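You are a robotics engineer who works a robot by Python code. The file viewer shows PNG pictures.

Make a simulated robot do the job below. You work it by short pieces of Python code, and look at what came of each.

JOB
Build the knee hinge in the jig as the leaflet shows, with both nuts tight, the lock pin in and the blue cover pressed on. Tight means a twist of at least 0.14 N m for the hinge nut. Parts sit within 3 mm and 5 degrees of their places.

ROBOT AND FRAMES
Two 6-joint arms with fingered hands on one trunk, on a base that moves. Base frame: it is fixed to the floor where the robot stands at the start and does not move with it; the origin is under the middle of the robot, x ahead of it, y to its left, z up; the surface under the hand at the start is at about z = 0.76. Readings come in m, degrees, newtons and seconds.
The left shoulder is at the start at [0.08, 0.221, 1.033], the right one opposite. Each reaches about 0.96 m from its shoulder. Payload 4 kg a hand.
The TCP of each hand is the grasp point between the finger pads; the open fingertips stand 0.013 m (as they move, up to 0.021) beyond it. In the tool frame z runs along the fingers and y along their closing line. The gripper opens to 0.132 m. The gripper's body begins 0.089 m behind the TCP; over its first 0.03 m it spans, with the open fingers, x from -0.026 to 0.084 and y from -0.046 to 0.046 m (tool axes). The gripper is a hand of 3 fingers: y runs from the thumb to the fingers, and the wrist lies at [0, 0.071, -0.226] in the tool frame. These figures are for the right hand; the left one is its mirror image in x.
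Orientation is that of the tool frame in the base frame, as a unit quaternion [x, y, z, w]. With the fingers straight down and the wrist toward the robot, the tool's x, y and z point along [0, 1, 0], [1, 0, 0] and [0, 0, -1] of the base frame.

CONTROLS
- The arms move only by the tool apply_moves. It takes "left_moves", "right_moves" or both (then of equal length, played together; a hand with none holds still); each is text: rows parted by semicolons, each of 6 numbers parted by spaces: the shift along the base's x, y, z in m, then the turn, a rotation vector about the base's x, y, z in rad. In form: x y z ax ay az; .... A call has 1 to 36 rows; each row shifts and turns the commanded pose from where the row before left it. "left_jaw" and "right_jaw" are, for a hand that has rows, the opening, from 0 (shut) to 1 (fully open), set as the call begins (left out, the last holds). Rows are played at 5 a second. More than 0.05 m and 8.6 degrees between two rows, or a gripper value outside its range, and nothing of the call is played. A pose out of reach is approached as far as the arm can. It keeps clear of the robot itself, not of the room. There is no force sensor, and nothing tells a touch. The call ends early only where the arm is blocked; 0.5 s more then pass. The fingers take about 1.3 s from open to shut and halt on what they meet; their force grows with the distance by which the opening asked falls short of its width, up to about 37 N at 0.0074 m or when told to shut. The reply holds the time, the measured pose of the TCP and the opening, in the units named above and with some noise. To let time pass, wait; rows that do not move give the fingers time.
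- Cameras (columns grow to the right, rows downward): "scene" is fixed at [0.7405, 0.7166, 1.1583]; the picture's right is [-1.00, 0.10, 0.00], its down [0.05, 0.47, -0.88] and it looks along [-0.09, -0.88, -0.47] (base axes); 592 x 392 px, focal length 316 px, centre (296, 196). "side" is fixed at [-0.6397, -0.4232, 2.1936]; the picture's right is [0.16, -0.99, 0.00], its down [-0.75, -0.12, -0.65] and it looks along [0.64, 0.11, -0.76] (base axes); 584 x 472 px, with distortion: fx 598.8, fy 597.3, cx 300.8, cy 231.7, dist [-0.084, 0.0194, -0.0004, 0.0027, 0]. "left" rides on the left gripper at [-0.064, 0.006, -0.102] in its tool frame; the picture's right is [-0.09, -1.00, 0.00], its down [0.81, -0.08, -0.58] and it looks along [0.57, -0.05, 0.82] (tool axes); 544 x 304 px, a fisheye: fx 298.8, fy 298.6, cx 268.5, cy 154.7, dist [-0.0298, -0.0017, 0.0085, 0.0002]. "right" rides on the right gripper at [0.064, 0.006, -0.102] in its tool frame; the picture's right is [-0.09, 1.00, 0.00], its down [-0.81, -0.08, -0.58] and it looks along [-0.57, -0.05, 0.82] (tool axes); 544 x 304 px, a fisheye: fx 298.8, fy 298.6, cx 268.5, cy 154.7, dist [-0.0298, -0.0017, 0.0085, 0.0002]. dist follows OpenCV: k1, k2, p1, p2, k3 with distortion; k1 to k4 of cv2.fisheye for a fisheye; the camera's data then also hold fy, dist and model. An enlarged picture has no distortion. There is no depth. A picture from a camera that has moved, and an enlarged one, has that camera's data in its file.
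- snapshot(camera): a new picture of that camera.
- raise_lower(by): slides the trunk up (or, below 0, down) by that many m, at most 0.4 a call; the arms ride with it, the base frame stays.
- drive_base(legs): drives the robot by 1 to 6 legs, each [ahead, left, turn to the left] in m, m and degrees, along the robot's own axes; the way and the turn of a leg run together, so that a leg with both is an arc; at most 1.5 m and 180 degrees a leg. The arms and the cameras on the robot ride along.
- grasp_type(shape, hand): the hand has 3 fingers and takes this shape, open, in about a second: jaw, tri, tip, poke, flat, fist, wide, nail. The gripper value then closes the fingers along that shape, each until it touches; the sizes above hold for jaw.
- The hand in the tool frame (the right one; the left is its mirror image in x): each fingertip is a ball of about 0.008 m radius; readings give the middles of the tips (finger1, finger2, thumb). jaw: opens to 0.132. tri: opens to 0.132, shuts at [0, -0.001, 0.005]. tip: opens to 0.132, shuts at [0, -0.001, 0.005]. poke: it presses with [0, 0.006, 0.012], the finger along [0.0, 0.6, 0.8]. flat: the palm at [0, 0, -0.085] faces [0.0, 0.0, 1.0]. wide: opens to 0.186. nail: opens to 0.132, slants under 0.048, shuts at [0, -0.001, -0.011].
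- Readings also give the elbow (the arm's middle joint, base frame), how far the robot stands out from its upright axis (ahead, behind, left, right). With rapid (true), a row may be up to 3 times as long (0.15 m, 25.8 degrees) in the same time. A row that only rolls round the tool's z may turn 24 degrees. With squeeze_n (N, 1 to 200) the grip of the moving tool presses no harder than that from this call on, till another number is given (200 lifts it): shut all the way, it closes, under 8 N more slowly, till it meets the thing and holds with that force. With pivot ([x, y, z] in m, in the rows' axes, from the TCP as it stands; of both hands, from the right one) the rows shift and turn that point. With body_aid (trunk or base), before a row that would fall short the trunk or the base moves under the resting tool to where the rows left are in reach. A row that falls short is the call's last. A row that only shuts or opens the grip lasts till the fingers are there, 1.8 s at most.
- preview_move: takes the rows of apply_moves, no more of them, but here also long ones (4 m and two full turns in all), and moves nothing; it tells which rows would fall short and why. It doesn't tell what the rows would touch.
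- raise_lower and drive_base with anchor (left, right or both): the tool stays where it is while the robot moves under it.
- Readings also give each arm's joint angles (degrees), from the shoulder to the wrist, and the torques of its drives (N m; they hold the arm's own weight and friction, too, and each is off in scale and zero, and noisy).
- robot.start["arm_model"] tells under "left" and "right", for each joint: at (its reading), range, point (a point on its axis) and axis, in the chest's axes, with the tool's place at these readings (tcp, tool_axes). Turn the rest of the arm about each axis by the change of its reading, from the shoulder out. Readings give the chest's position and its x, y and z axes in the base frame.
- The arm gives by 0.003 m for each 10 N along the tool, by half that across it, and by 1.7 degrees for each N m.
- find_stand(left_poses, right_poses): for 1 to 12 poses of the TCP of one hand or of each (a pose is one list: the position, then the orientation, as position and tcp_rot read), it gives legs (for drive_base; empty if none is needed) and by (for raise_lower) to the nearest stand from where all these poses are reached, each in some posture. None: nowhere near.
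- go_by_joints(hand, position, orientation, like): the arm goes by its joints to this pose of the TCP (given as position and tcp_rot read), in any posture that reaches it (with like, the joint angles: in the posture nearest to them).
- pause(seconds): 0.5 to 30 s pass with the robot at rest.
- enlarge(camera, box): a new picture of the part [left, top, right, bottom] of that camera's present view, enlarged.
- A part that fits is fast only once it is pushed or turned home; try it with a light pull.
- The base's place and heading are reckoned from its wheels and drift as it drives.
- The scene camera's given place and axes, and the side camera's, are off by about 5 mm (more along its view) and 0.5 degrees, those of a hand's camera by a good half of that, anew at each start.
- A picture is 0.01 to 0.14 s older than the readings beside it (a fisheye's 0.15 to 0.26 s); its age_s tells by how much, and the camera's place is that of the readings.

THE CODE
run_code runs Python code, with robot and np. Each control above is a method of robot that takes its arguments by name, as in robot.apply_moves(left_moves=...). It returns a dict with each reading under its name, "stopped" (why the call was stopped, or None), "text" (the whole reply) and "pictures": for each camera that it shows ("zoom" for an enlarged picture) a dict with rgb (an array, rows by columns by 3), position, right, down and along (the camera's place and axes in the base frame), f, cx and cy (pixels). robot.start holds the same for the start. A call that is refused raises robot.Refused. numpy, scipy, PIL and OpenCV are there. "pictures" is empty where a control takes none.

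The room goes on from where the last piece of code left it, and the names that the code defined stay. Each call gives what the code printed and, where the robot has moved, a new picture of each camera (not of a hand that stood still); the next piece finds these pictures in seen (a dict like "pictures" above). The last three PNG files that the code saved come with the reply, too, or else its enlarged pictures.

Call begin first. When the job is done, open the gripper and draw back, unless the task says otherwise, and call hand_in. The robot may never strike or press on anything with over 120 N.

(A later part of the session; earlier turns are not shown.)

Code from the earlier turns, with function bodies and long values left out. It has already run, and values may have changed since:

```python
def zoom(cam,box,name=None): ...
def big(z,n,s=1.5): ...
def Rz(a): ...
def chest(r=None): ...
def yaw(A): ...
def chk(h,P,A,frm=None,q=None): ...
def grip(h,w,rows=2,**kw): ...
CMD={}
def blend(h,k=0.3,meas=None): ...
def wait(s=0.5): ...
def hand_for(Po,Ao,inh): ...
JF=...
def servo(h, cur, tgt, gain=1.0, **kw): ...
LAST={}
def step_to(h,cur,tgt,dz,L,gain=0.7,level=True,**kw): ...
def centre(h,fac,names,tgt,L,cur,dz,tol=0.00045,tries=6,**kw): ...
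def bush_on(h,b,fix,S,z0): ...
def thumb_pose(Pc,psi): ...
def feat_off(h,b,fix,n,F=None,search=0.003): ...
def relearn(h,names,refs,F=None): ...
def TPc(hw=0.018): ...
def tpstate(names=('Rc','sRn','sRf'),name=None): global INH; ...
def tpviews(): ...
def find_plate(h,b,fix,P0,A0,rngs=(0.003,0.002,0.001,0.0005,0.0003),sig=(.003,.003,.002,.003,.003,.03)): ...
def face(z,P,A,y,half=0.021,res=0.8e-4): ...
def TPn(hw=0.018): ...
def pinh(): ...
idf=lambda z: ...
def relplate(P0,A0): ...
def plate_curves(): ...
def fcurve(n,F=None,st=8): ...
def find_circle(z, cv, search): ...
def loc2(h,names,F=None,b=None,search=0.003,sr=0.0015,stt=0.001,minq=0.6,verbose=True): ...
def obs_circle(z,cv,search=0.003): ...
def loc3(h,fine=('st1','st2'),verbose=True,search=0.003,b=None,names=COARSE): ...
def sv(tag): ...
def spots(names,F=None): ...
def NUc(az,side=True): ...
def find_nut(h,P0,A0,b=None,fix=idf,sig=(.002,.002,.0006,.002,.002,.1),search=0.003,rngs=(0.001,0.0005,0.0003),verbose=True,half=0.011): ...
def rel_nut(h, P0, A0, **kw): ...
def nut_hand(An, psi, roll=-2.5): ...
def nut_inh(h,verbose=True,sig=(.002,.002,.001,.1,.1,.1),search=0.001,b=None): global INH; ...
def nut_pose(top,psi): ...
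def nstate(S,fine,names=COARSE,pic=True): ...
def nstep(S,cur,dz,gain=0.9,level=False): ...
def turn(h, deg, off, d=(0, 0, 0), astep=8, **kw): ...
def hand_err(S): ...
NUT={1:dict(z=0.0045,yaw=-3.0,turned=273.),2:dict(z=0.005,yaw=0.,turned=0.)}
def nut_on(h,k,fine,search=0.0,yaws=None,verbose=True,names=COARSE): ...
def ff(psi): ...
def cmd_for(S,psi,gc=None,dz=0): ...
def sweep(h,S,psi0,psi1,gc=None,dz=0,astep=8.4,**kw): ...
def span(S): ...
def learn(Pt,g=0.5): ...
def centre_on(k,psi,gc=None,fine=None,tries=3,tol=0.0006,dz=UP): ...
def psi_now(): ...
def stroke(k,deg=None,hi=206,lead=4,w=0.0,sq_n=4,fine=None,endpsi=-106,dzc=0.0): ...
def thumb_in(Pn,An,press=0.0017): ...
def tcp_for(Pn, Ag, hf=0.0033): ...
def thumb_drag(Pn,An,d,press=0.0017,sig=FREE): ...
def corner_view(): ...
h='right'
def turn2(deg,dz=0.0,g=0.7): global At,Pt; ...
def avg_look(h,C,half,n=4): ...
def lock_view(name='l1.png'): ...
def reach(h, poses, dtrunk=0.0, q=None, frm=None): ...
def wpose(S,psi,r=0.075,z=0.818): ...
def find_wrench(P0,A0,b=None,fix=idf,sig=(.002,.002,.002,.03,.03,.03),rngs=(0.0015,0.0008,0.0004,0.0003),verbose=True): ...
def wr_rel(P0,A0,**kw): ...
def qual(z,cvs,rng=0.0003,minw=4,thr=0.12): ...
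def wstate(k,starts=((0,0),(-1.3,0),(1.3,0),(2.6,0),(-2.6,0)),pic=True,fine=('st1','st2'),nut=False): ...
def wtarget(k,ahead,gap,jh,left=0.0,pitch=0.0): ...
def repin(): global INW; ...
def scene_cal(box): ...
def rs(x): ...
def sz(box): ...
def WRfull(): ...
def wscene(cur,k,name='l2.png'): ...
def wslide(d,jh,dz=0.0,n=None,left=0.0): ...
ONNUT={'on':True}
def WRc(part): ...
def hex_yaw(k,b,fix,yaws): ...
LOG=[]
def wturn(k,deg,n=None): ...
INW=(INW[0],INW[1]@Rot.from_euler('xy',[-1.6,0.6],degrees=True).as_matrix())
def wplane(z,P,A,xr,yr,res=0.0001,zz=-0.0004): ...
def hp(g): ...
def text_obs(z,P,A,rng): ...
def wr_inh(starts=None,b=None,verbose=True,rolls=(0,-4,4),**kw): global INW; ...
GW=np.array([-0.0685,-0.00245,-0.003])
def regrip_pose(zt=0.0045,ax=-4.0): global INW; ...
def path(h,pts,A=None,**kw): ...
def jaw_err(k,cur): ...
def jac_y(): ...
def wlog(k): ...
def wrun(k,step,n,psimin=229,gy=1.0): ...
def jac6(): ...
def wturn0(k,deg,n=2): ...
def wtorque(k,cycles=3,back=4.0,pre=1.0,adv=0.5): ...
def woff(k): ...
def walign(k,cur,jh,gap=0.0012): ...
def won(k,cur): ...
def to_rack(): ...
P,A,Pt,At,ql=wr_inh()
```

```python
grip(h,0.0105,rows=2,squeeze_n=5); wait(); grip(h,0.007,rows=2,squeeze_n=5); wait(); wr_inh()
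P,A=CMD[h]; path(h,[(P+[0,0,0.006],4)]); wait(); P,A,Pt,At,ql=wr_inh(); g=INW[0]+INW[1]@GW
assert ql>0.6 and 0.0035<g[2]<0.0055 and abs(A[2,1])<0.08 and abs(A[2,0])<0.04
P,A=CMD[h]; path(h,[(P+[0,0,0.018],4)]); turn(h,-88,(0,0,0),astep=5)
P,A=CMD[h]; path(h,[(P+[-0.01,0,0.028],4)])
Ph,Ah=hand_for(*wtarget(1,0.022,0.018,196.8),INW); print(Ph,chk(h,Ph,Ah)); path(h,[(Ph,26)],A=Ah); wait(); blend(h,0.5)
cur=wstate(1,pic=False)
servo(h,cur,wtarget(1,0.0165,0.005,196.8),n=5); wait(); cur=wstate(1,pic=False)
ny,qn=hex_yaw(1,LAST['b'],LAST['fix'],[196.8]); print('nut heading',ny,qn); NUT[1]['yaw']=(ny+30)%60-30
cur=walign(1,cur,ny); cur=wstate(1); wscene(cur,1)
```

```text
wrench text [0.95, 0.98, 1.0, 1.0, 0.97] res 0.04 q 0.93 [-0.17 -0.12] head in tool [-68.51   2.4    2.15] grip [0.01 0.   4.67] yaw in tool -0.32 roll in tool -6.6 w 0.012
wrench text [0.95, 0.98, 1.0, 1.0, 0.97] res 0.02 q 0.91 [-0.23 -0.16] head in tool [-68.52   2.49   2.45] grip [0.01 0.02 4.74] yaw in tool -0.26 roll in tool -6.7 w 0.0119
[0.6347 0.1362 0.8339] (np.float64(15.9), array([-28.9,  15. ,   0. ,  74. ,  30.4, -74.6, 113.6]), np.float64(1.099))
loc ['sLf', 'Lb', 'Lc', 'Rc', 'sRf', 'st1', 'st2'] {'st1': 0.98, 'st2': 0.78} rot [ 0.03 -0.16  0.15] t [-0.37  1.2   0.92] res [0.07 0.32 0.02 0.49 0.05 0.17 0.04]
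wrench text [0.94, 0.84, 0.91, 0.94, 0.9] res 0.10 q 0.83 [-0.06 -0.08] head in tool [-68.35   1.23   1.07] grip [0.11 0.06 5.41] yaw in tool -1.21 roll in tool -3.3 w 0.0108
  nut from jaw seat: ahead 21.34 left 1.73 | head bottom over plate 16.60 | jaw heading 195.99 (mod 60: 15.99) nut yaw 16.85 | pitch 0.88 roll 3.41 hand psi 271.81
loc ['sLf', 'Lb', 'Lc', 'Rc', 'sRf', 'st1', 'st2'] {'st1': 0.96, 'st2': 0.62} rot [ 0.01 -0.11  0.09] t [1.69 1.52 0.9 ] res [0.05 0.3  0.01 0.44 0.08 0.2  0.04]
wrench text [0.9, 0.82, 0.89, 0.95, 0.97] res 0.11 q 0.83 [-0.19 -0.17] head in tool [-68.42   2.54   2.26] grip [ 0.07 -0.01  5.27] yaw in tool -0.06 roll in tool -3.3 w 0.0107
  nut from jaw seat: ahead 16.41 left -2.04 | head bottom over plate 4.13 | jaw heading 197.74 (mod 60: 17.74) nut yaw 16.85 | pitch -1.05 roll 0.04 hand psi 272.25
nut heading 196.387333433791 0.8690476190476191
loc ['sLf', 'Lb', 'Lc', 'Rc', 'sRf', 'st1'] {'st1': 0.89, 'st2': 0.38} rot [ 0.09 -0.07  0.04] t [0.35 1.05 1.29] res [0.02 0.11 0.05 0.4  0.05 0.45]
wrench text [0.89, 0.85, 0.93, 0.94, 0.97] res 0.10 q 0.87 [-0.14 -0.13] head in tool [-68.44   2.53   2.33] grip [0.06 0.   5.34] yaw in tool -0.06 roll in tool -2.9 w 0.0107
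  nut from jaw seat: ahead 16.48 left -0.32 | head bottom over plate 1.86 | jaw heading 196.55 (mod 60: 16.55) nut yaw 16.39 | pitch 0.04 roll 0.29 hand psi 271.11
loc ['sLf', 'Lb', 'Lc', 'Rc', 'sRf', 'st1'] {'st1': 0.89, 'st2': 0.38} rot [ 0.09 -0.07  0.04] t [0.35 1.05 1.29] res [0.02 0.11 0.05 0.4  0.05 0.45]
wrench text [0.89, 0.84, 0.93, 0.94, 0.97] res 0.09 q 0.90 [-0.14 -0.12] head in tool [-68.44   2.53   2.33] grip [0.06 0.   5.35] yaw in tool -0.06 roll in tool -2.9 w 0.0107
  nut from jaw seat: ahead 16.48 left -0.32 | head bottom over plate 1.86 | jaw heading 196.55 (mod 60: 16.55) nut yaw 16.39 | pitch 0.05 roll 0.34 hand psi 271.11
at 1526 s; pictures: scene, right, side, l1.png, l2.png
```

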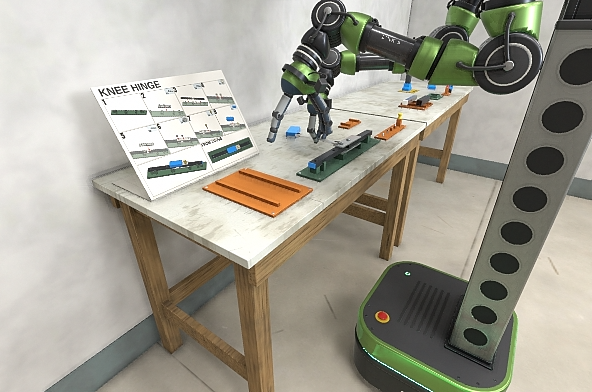

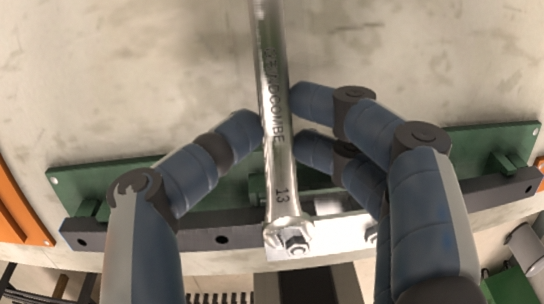

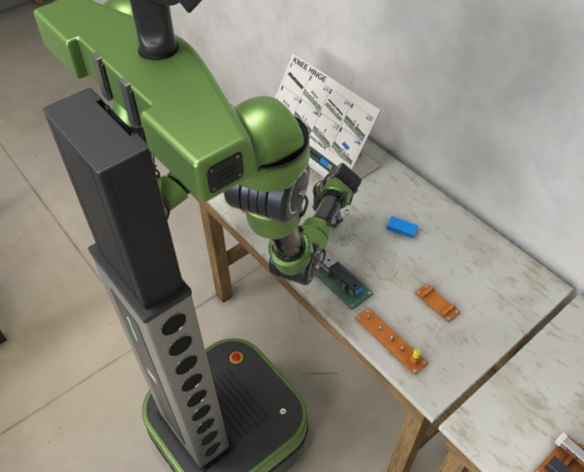

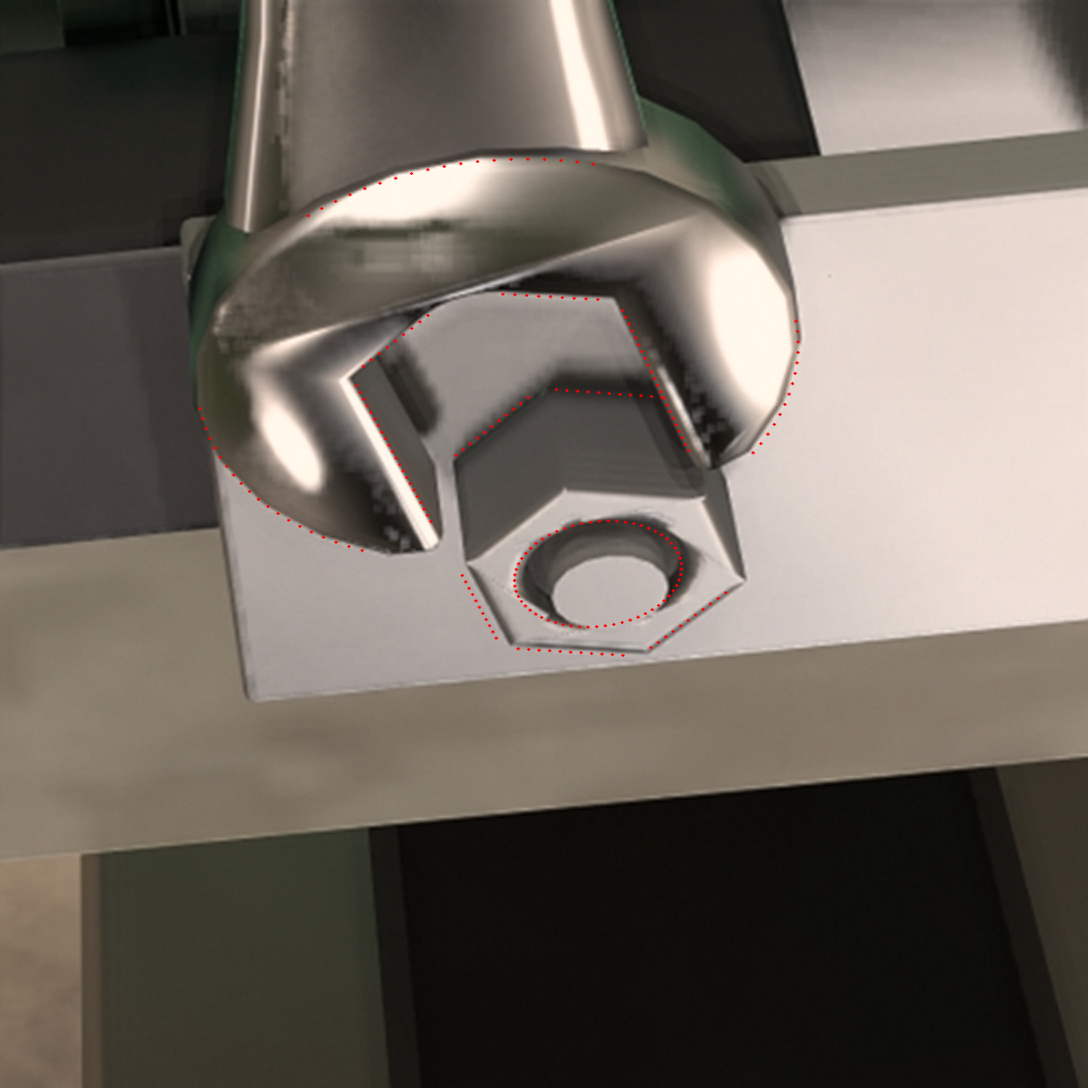

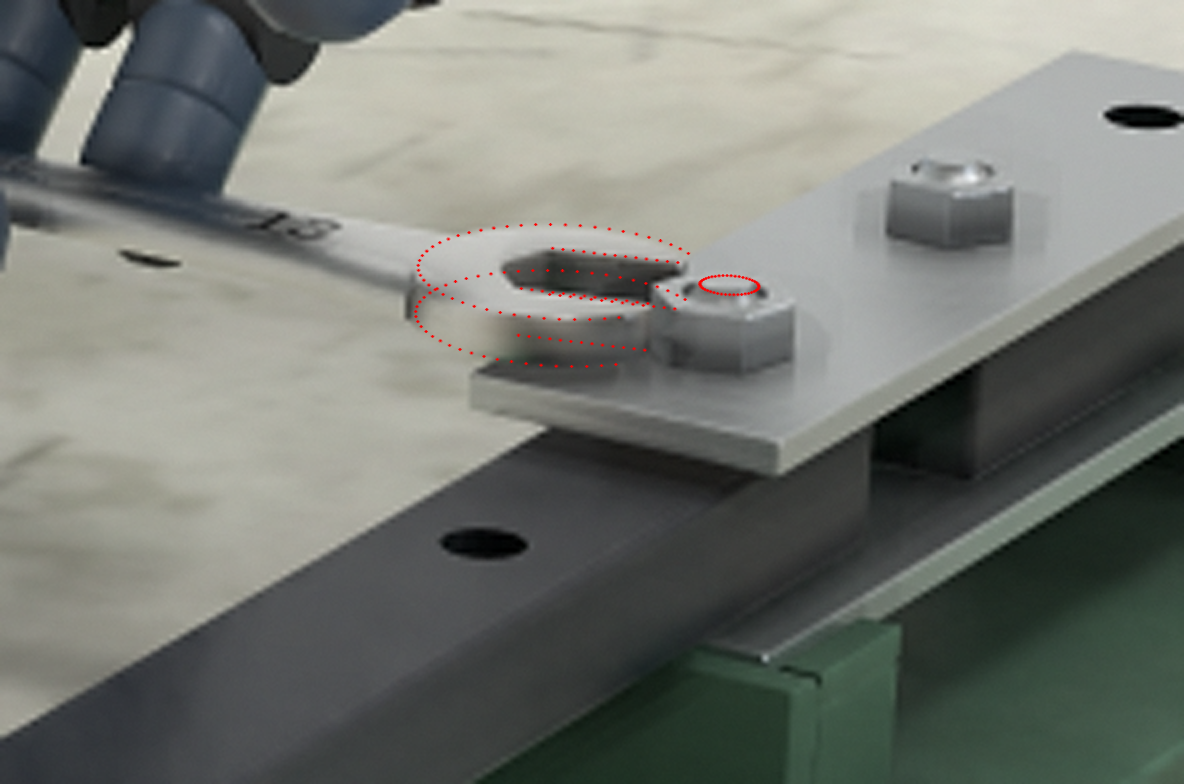

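```python
JF['st1']=(JF['st1'][0]+[0,-0.0003,0],0.003,0); JF['st2']=(JF['st2'][0]+[0,-0.0002,0],0.003,0); S1=JF['st1'][0]; S2=JF['st2'][0]
cur=wstate(1,pic=False); cur=won(1,cur); cur=wlog(1); g0=LOG[-1][4].copy()
assert ONNUT['on']
wrun(1,-5.2,8,gy=1.3)
```

```text
loc ['sLf', 'Lb', 'Lc', 'Rc', 'sRf', 'st1'] {'st1': 0.87, 'st2': 0.36} rot [ 0.1  -0.06  0.04] t [0.36 1.02 1.29] res [0.02 0.09 0.05 0.39 0.04 0.19]
wrench text [0.89, 0.85, 0.93, 0.94, 0.97] res 0.10 q 0.88 [-0.14 -0.13] head in tool [-68.44   2.53   2.33] grip [0.05 0.   5.35] yaw in tool -0.06 roll in tool -2.9 w 0.0107
  nut from jaw seat: ahead 16.56 left -0.05 | head bottom over plate 1.86 | jaw heading 196.54 (mod 60: 16.54) nut yaw 16.39 | pitch 0.05 roll 0.29 hand psi 271.10
loc ['sLf', 'Lb', 'Lc', 'Rc', 'sRf', 'st1'] {'st1': 0.91, 'st2': 0.49} rot [-0.01 -0.06  0.03] t [0.63 1.3  0.12] res [0.01 0.08 0.05 0.38 0.05 0.19]
wrench text [0.88, 0.84, 0.92, 0.95, 0.96] res 0.10 q 0.82 [-0.11 -0.13] head in tool [-68.44   2.44   2.41] grip [0.06 0.01 5.33] yaw in tool -0.13 roll in tool -2.7 w 0.0107
  nut from jaw seat: ahead 8.56 left -0.30 | head bottom over plate 1.25 | jaw heading 196.49 (mod 60: 16.49) nut yaw 16.39 | pitch -0.03 roll 0.49 hand psi 271.12
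loc ['sLf', 'Lb', 'Lc', 'Rc', 'sRf', 'st1'] {'st1': 0.93, 'st2': 0.56} rot [-0.02 -0.09  0.06] t [1.44 1.13 0.18] res [0.03 0.06 0.03 0.37 0.05 0.21]
wrench text [0.88, 0.84, 0.9, 0.96, 0.96] res 0.13 q 0.87 [-0.15 -0.01] head in tool [-68.44   2.97   2.57] grip [ 0.05 -0.02  5.39] yaw in tool 0.30 roll in tool -3.4 w 0.0107
  nut from jaw seat: ahead 1.46 left -0.16 | head bottom over plate 0.89 | jaw heading 196.93 (mod 60: 16.93) nut yaw 16.39 | pitch -0.11 roll -0.19 hand psi 271.12
psi 271.12 jaw 196.93 nut 196.54 (0.89) | ahead 1.5 gap 0.9 | grip [ 0.06 -0.02  5.36] yaw 0.30 roll -3.5 | tips [ 14.7  14.3 -12.5] [5.1 4.7 4.2] 0.0107 | tq [0.24, 12.85, 0.96, 7.28, 0.46, -0.19, -0.14]
psi 266.05 jaw 191.47 nut 193.63 (0.95) | ahead 1.4 gap 0.9 | grip [-0.02 -0.07  5.35] yaw -0.07 roll -3.2 | tips [ 14.7  14.3 -12.5] [5.1 4.7 4.2] 0.0108 | tq [-0.01, 13.68, 0.98, 7.69, 0.24, 0.21, -0.3]
psi 260.55 jaw 186.00 nut 188.36 (0.94) | ahead 0.8 gap 0.5 | grip [ 0.07 -0.09  5.46] yaw -0.06 roll -3.3 | tips [ 14.7  14.3 -12.5] [5.1 4.7 4.2] 0.0108 | tq [-0.03, 13.02, 1.0, 7.58, 0.35, 0.14, -0.18]
psi 255.43 jaw 181.07 nut 183.38 (0.90) | ahead 0.9 gap 0.6 | grip [ 0.09 -0.05  5.35] yaw 0.16 roll -3.4 | tips [ 14.7  14.3 -12.5] [5.1 4.7 4.2] 0.0108 | tq [-0.11, 12.64, 0.86, 7.44, 0.29, 0.17, -0.23]
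psi 250.07 jaw 175.45 nut 177.87 (0.92) | ahead 1.3 gap 0.8 | grip [ 0.21 -0.1   5.43] yaw -0.15 roll -3.3 | tips [ 14.7  14.3 -12.5] [5.1 4.7 4.2] 0.0108 | tq [-0.32, 11.52, 0.84, 7.33, 0.4, 0.04, -0.12]
psi 245.05 jaw 170.40 nut 172.65 (0.76) | ahead 0.8 gap 0.4 | grip [ 0.11 -0.11  5.43] yaw -0.18 roll -3.2 | tips [ 14.7  14.3 -12.5] [5.1 4.7 4.2] 0.0108 | tq [-0.12, 11.99, 1.0, 7.72, 0.19, 0.28, -0.24]
psi 239.85 jaw 164.70 nut 166.93 (0.79) | ahead 0.8 gap 0.3 | grip [ 0.12 -0.15  5.48] yaw -0.68 roll -3.5 | tips [ 14.7  14.3 -12.5] [5.1 4.7 4.2] 0.0108 | tq [-0.25, 11.8, 1.0, 7.63, 0.18, 0.21, -0.2]
psi 234.74 jaw 160.02 nut 162.38 (0.81) | ahead 1.1 gap 0.3 | grip [ 0.39 -0.05  5.21] yaw -0.30 roll -1.4 | tips [ 14.7  14.3 -12.5] [5.1 4.7 4.2] 0.0108 | tq [-0.26, 10.99, 0.9, 7.88, 0.26, 0.24, -0.18]
psi 229.31 jaw 154.94 nut 157.36 (0.80) | ahead 1.1 gap 0.6 | grip [ 0.09 -0.06  5.52] yaw 0.08 roll -1.8 | tips [ 14.7  14.3 -12.5] [5.1 4.7 4.2] 0.0108 | tq [-0.08, 10.45, 0.87, 7.79, 0.08, 0.34, -0.21]
at 1546 s; pictures: scene, right, side, l2.png, l1.png
```

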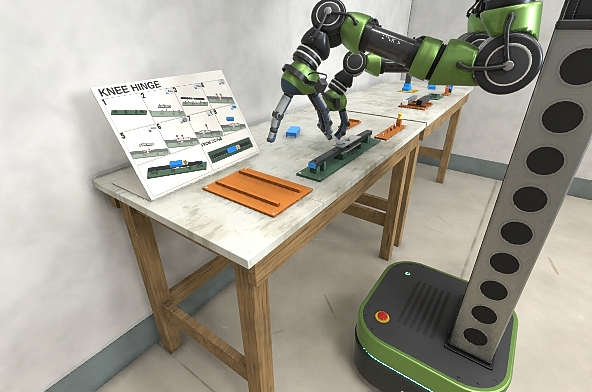

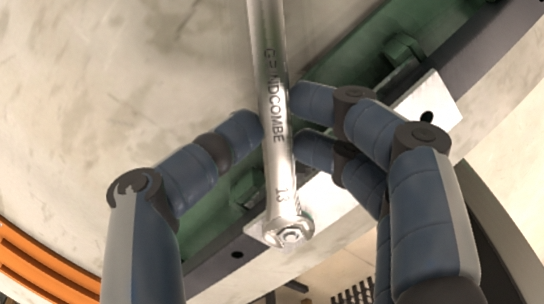

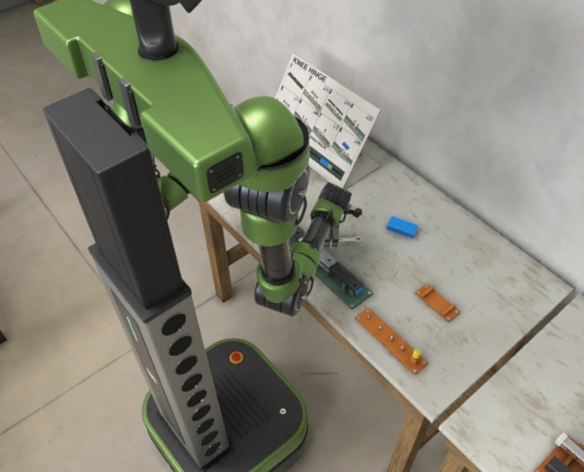

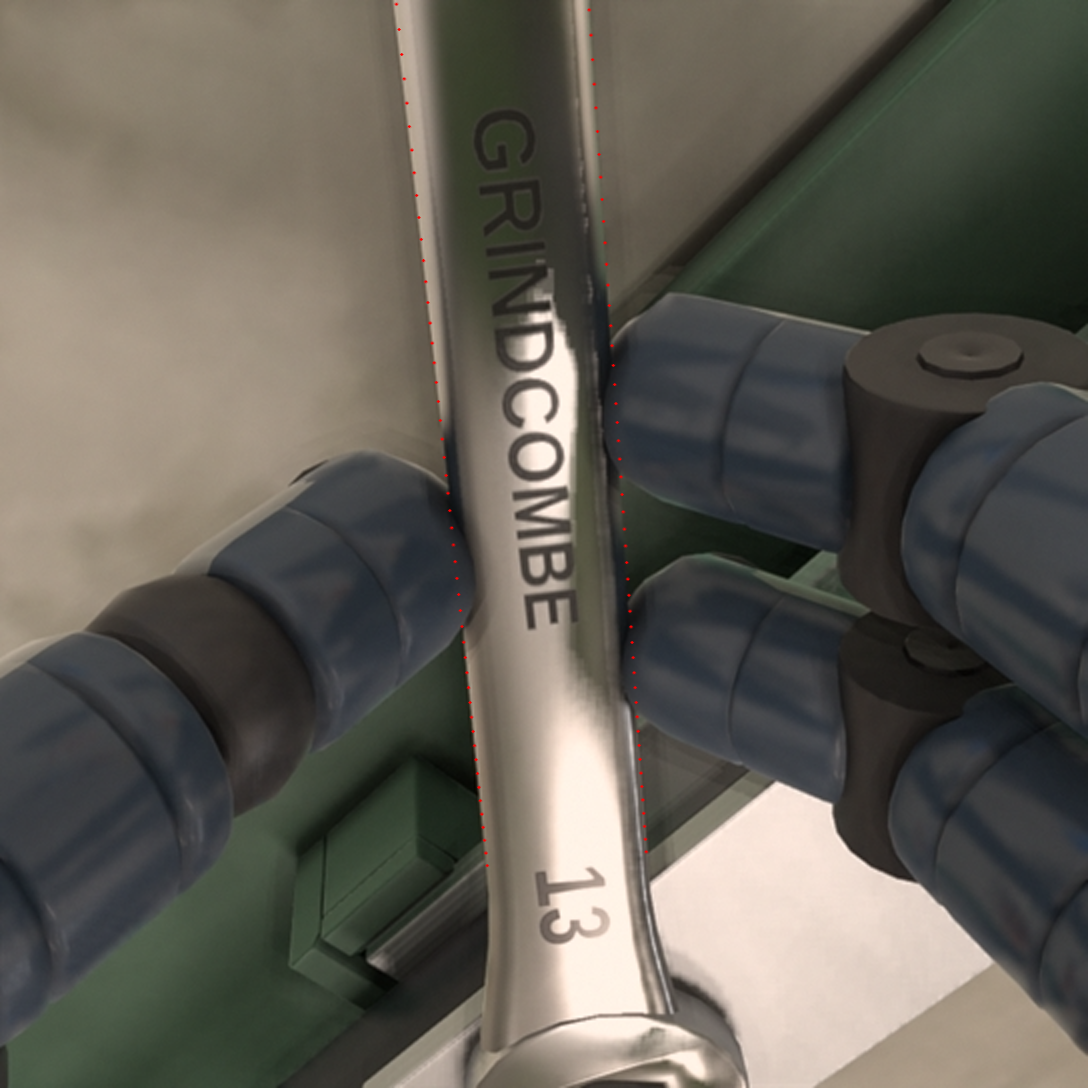

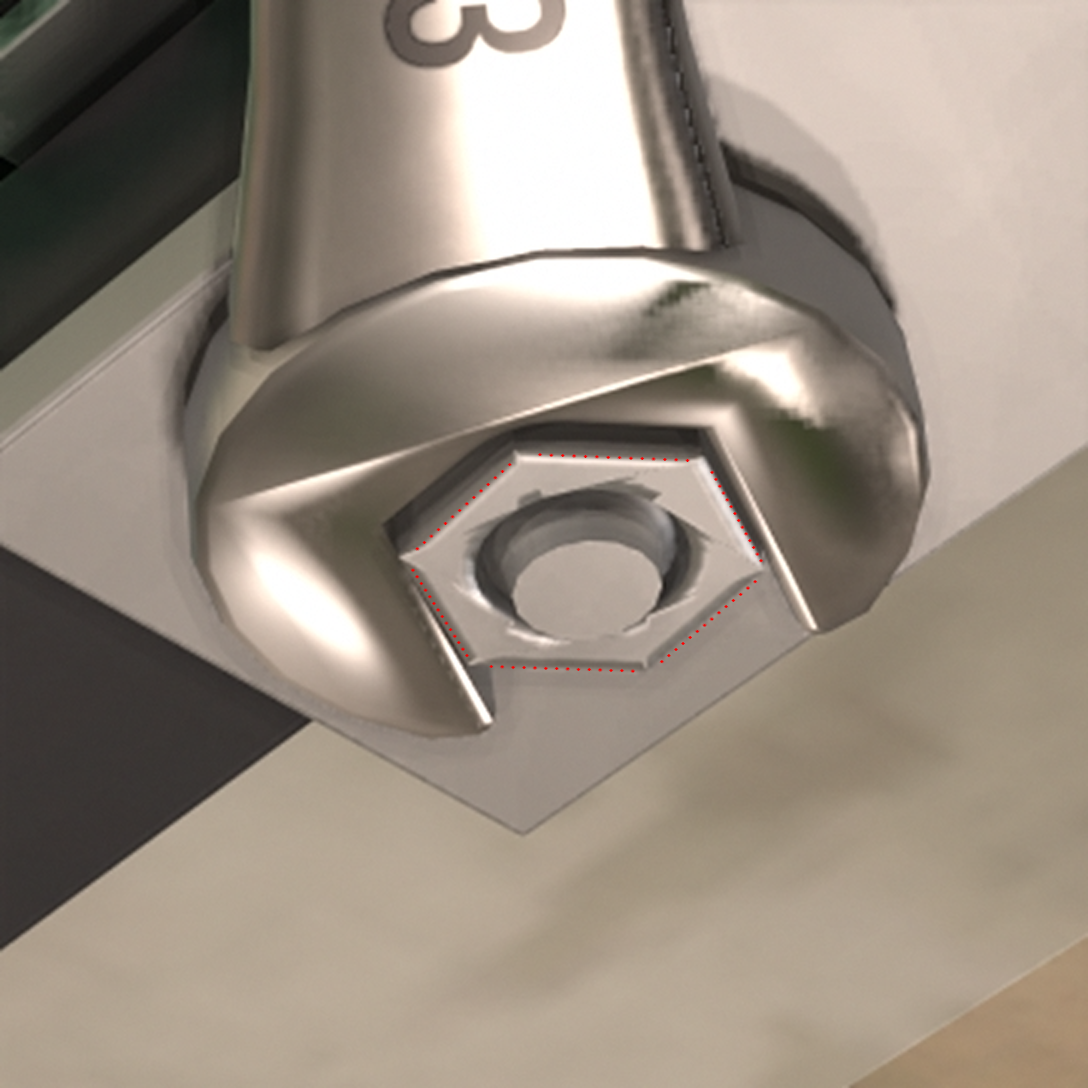

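```python
def wreset(k,turned):
    cur=woff(k); NUT[k]['z']-=turned/360*0.00125; S=JF['st%d'%k][0]
    Pt,At=LAST['hand']; off=At.T@(np.r_[S[:2],Pt[2]]-Pt); turn(h,60,off,d=(0,0,0.0005),astep=4); wait()
    cur=wstate(k,pic=False); e,jh=jaw_err(k,cur); ny,qn=hex_yaw(k,LAST['b'],LAST['fix'],[jh%360]); print('nut heading',ny,qn); NUT[k]['yaw']=(ny+30)%60-30
    cur=walign(k,cur,ny); return won(k,cur)
import io,contextlib
def quiet(f,*a,**k):
    s=io.StringIO()
    try:
        with contextlib.redirect_stdout(s): r=f(*a,**k)
    finally:
        L=s.getvalue().split('\n'); print('\n'.join([l for l in L if l.startswith(('  nut from','!!','not','STOP','nut heading'))]))
    return r
cur=quiet(wreset,1,39); assert ONNUT['on']
cur=wlog(1); g0=LOG[-1][4].copy(); wrun(1,-5.2,12,gy=1.3)
```

```text
nut from jaw seat: ahead 17.19 left 0.24 | head bottom over plate 0.14 | jaw heading 158.49 (mod 60: -21.51) nut yaw -22.70 | pitch -0.77 roll -0.30 hand psi 232.59
  nut from jaw seat: ahead 17.59 left -0.11 | head bottom over plate 1.91 | jaw heading 218.54 (mod 60: -21.46) nut yaw -22.70 | pitch -0.30 roll -0.22 hand psi 292.58
nut heading 217.50484136737379 0.8452380952380952
  nut from jaw seat: ahead 15.81 left 0.26 | head bottom over plate 0.96 | jaw heading 217.37 (mod 60: -22.63) nut yaw -22.50 | pitch -0.16 roll -0.51 hand psi 291.41
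  nut from jaw seat: ahead 9.15 left 0.02 | head bottom over plate 0.68 | jaw heading 217.49 (mod 60: -22.51) nut yaw -22.50 | pitch -0.12 roll 0.24 hand psi 291.42
  nut from jaw seat: ahead 2.23 left -0.27 | head bottom over plate 1.73 | jaw heading 216.87 (mod 60: -23.13) nut yaw -22.50 | pitch -0.15 roll -0.20 hand psi 291.40
psi 291.40 jaw 216.87 nut 217.43 (0.81) | ahead 2.2 gap 1.7 | grip [ 0.1  -0.1   5.52] yaw -0.04 roll -3.6 | tips [ 14.7  14.3 -12.5] [5.1 4.7 4.2] 0.0108 | tq [-0.12, 15.59, 1.0, 7.46, 0.38, -0.01, -0.22]
psi 286.43 jaw 212.27 nut 214.99 (0.68) | ahead 2.1 gap 1.7 | grip [ 0.47 -0.21  5.62] yaw 0.32 roll -4.2 | tips [ 14.7  14.3 -12.5] [5.1 4.7 4.2] 0.0108 | tq [-0.35, 13.94, 1.09, 6.75, 0.37, -0.37, -0.05]
psi 281.37 jaw 206.45 nut 209.09 (0.68) | ahead 2.1 gap 1.7 | grip [ 0.4  -0.26  5.67] yaw -0.43 roll -4.1 | tips [ 14.7  13.5 -12.5] [5.1 5.8 4.2] 0.0103 | tq [-0.26, 13.8, 0.82, 6.78, 0.26, -0.28, -0.05]
psi 275.93 jaw 201.44 nut 203.87 (0.68) | ahead 2.0 gap 1.8 | grip [ 0.38 -0.12  5.64] yaw -0.00 roll -4.0 | tips [ 14.7  13.5 -12.5] [5.1 5.8 4.2] 0.0103 | tq [-0.2, 13.97, 0.99, 7.19, 0.34, -0.14, -0.14]
psi 270.57 jaw 196.04 nut 198.61 (0.68) | ahead 1.9 gap 1.6 | grip [ 0.44 -0.25  5.79] yaw -0.05 roll -3.7 | tips [ 14.7  13.5 -12.5] [5.1 5.8 4.2] 0.0103 | tq [-0.33, 12.96, 0.77, 6.97, 0.27, -0.18, -0.14]
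psi 265.75 jaw 191.23 nut 194.00 (0.82) | ahead 1.9 gap 1.7 | grip [ 0.24 -0.39  5.55] yaw -0.01 roll -3.9 | tips [ 12.3  14.4 -14. ] [4.1 4.9 4.8] 0.011 | tq [-0.01, 12.94, 0.89, 7.51, 0.2, -0.02, -0.18]
psi 260.09 jaw 185.96 nut 189.10 (0.83) | ahead 1.5 gap 1.2 | grip [ 0.26 -0.44  5.64] yaw 0.35 roll -3.7 | tips [ 12.3  14.4 -14. ] [4.1 4.9 4.8] 0.0111 | tq [-0.06, 13.02, 0.82, 7.55, 0.21, 0.03, -0.18]
psi 254.90 jaw 181.24 nut 184.39 (0.86) | ahead 1.6 gap 1.4 | grip [ 0.23 -0.4   5.48] yaw 0.82 roll -3.2 | tips [ 12.3  14.4 -14. ] [4.1 4.9 4.8] 0.0111 | tq [0.06, 12.59, 0.86, 7.5, 0.14, 0.13, -0.19]
psi 249.74 jaw 175.56 nut 178.35 (0.81) | ahead 1.9 gap 1.6 | grip [ 0.19 -0.44  5.54] yaw 0.33 roll -3.0 | tips [ 12.3  14.4 -14. ] [4.1 4.9 4.8] 0.0111 | tq [-0.12, 12.09, 0.67, 7.53, 0.04, 0.16, -0.25]
psi 244.60 jaw 170.19 nut 173.20 (0.82) | ahead 1.7 gap 1.4 | grip [ 0.22 -0.46  5.75] yaw 0.07 roll -3.2 | tips [ 12.3  13.7 -14. ] [4.1 5.8 4.8] 0.0104 | tq [0.19, 11.97, 0.96, 7.47, -0.01, 0.07, -0.21]
psi 239.31 jaw 165.34 nut 168.05 (0.80) | ahead 1.8 gap 1.4 | grip [ 0.26 -0.53  5.81] yaw 0.54 roll -3.6 | tips [ 12.3  12.6 -14. ] [4.1 5.3 4.8] 0.0105 | tq [0.06, 10.77, 0.98, 7.56, 0.11, 0.1, -0.18]
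psi 234.41 jaw 160.23 nut 163.05 (0.80) | ahead 1.9 gap 1.4 | grip [ 0.09 -0.59  5.6 ] yaw 0.31 roll -4.0 | tips [ 12.3  12.6 -14. ] [4.1 5.3 4.8] 0.0106 | tq [-0.01, 11.13, 1.07, 7.81, -0.19, 0.2, -0.29]
psi 229.12 jaw 155.06 nut 157.98 (0.76) | ahead 1.9 gap 1.4 | grip [ 0.34 -0.64  5.65] yaw 0.46 roll -3.9 | tips [ 12.3  12.6 -14. ] [4.1 5.3 4.8] 0.0107 | tq [-0.17, 9.81, 0.86, 7.1, 0.03, -0.03, -0.11]
at 1584 s; pictures: scene, side, l2.png, l1.png
```

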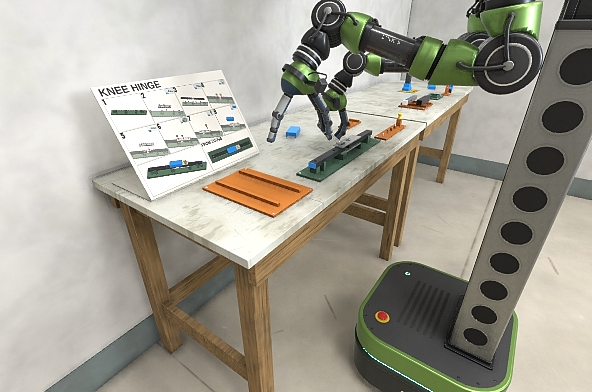

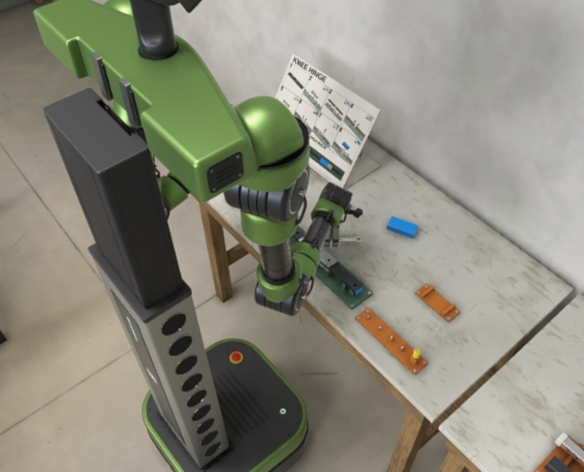

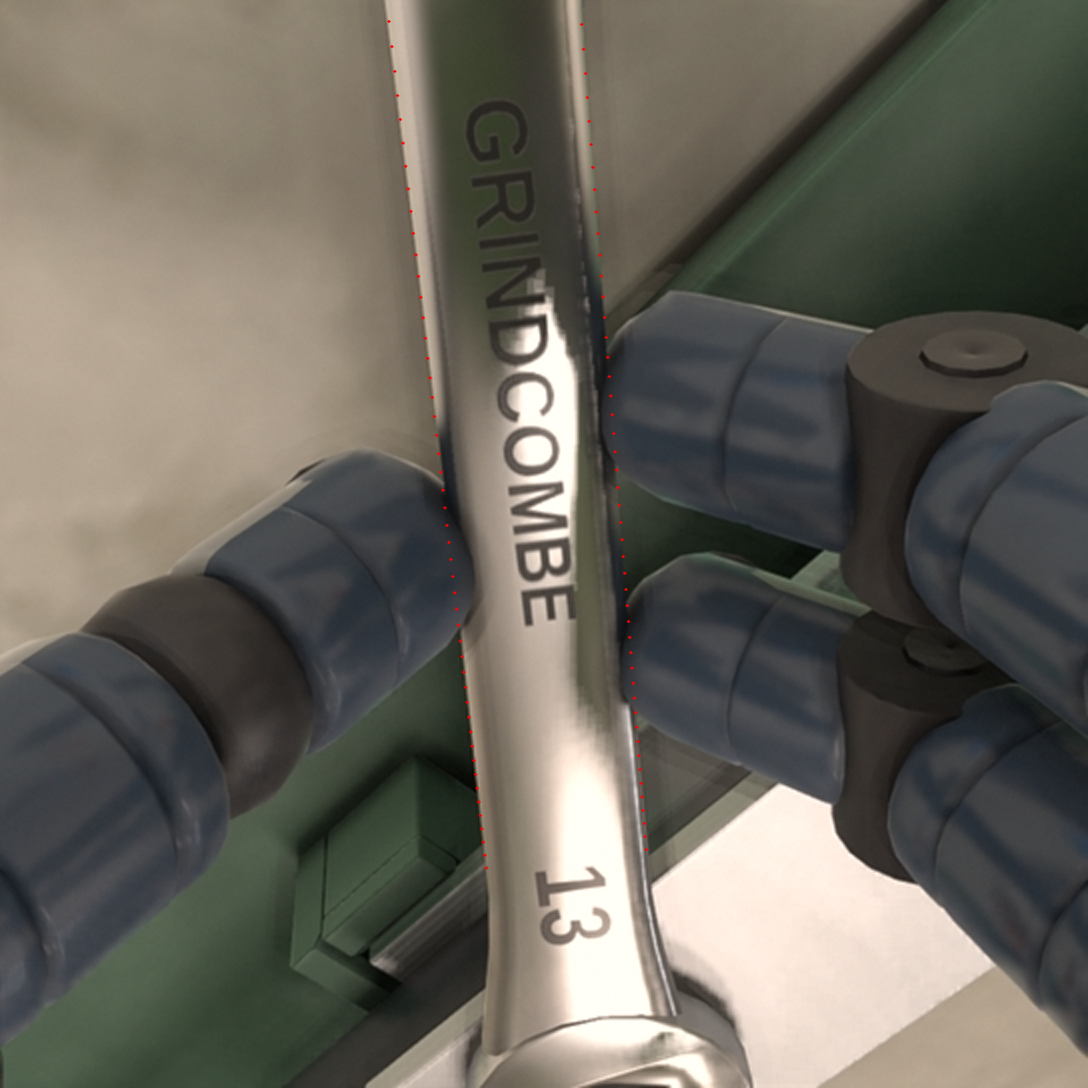

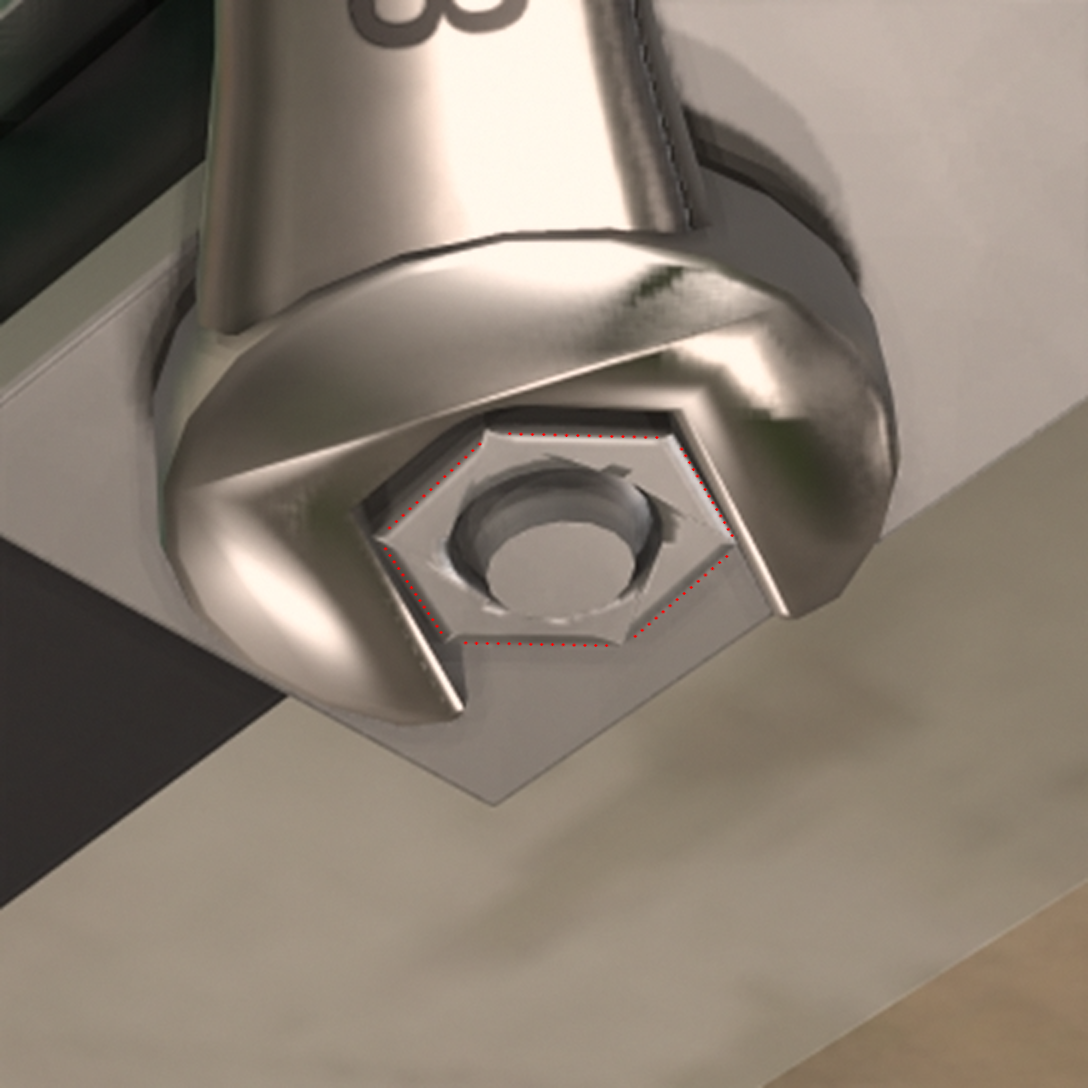

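```python
cur=quiet(wreset,1,59); assert ONNUT['on']
cur=wlog(1); g0=np.array([0,-0.1,5.6]); n0=len(LOG); wrun(1,-5.2,11,gy=1.5)
```

```text
nut from jaw seat: ahead 19.08 left 0.56 | head bottom over plate 2.48 | jaw heading 157.63 (mod 60: -22.37) nut yaw -21.38 | pitch 0.25 roll 0.10 hand psi 232.28
  nut from jaw seat: ahead 18.67 left 2.10 | head bottom over plate 2.89 | jaw heading 217.69 (mod 60: -22.31) nut yaw -21.38 | pitch 0.52 roll -0.10 hand psi 292.37
nut heading 219.01404110132145 0.8333333333333334
  nut from jaw seat: ahead 16.66 left 0.35 | head bottom over plate 1.15 | jaw heading 218.80 (mod 60: -21.20) nut yaw -20.99 | pitch 0.01 roll -0.41 hand psi 293.44
  nut from jaw seat: ahead 8.44 left -0.24 | head bottom over plate 1.49 | jaw heading 218.56 (mod 60: -21.44) nut yaw -20.99 | pitch 0.14 roll -0.12 hand psi 293.43
  nut from jaw seat: ahead 1.57 left -0.26 | head bottom over plate 1.47 | jaw heading 218.68 (mod 60: -21.32) nut yaw -20.99 | pitch 0.08 roll -0.49 hand psi 293.43
psi 293.43 jaw 218.68 nut 218.88 (0.83) | ahead 1.6 gap 1.5 | grip [ 0.19 -0.31  5.77] yaw -0.25 roll -4.0 | tips [ 13.8  14.1 -14. ] [4.1 5.5 4.8] 0.0112 | tq [-0.28, 15.42, 0.96, 7.1, 0.41, -0.03, -0.21]
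psi 288.64 jaw 213.59 nut 216.70 (0.76) | ahead 2.3 gap 0.5 | grip [ 0.29 -0.58  5.87] yaw -0.53 roll -4.2 | tips [ 13.8  12.9 -14. ] [4.1 5.5 4.8] 0.0113 | tq [0.61, 13.94, 0.7, 7.15, 0.01, -0.23, -0.15]
psi 283.15 jaw 208.48 nut 211.59 (0.82) | ahead 2.2 gap 0.7 | grip [ 0.54 -0.53  5.81] yaw -0.21 roll -3.6 | tips [ 13.6  12.9 -14. ] [4.8 5.5 4.8] 0.0113 | tq [0.17, 12.64, 0.92, 7.13, 0.16, -0.34, 0.0]
psi 277.94 jaw 202.79 nut 205.70 (0.77) | ahead 2.3 gap 0.6 | grip [ 0.26 -0.64  5.89] yaw -0.67 roll -4.4 | tips [ 13.6  12.9 -14. ] [4.8 5.5 4.8] 0.0113 | tq [0.26, 13.72, 0.89, 7.26, 0.1, -0.08, -0.22]
psi 272.90 jaw 197.69 nut 200.64 (0.87) | ahead 2.3 gap 0.6 | grip [ 0.06 -0.69  5.9 ] yaw -0.75 roll -3.7 | tips [ 13.6  12.9 -14. ] [4.8 5.5 4.8] 0.0113 | tq [0.62, 13.76, 0.84, 7.62, -0.16, 0.08, -0.26]
psi 267.67 jaw 192.54 nut 195.94 (0.93) | ahead 2.4 gap 0.6 | grip [-0.02 -0.88  6.03] yaw -0.68 roll -3.8 | tips [ 13.6  12.9 -14. ] [4.8 5.5 4.8] 0.0113 | tq [0.93, 13.26, 1.14, 7.65, -0.27, 0.07, -0.3]
psi 261.85 jaw 187.21 nut 190.41 (0.87) | ahead 1.7 gap 0.3 | grip [ 0.14 -0.91  5.92] yaw -0.14 roll -3.4 | tips [ 13.6  12.9 -14. ] [4.8 5.5 4.8] 0.0113 | tq [0.7, 12.17, 0.95, 7.04, -0.2, -0.08, -0.22]
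psi 256.81 jaw 182.13 nut 185.67 (0.90) | ahead 2.4 gap 0.6 | grip [-0.02 -0.99  6.  ] yaw -0.25 roll -4.0 | tips [ 13.6  12.9 -14. ] [4.8 5.5 4.8] 0.0112 | tq [0.8, 12.1, 0.97, 7.39, -0.27, 0.05, -0.26]
psi 252.01 jaw 177.46 nut 180.94 (0.82) | ahead 2.4 gap 0.5 | grip [ 0.25 -1.04  5.91] yaw -0.09 roll -3.8 | tips [ 13.6  12.9 -14. ] [4.8 5.5 4.8] 0.0112 | tq [0.62, 10.75, 1.0, 7.21, -0.24, -0.25, -0.19]
psi 246.73 jaw 172.15 nut 175.56 (0.87) | ahead 2.5 gap 0.7 | grip [ 0.01 -1.05  5.87] yaw -0.08 roll -3.1 | tips [ 13.6  12.9 -14. ] [4.8 5.5 4.8] 0.0112 | tq [0.8, 10.6, 0.9, 7.13, -0.39, -0.11, -0.27]
psi 241.06 jaw 166.52 nut 169.98 (0.88) | ahead 1.7 gap 0.1 | grip [-0.06 -1.15  5.93] yaw -0.03 roll -3.1 | tips [ 13.6  12.9 -14. ] [4.8 5.5 4.8] 0.0112 | tq [0.85, 9.7, 0.91, 7.05, -0.42, -0.17, -0.26]
psi 235.96 jaw 162.20 nut 165.93 (0.82) | ahead 1.9 gap 0.2 | grip [-0.5  -1.36  5.9 ] yaw 0.73 roll -1.6 | tips [ 13.6  12.9 -14. ] [4.8 5.5 4.8] 0.0112 | tq [1.56, 10.02, 1.02, 7.31, -0.75, 0.04, -0.43]
at 1620 s; pictures: scene, right, side, l2.png, l1.png
```

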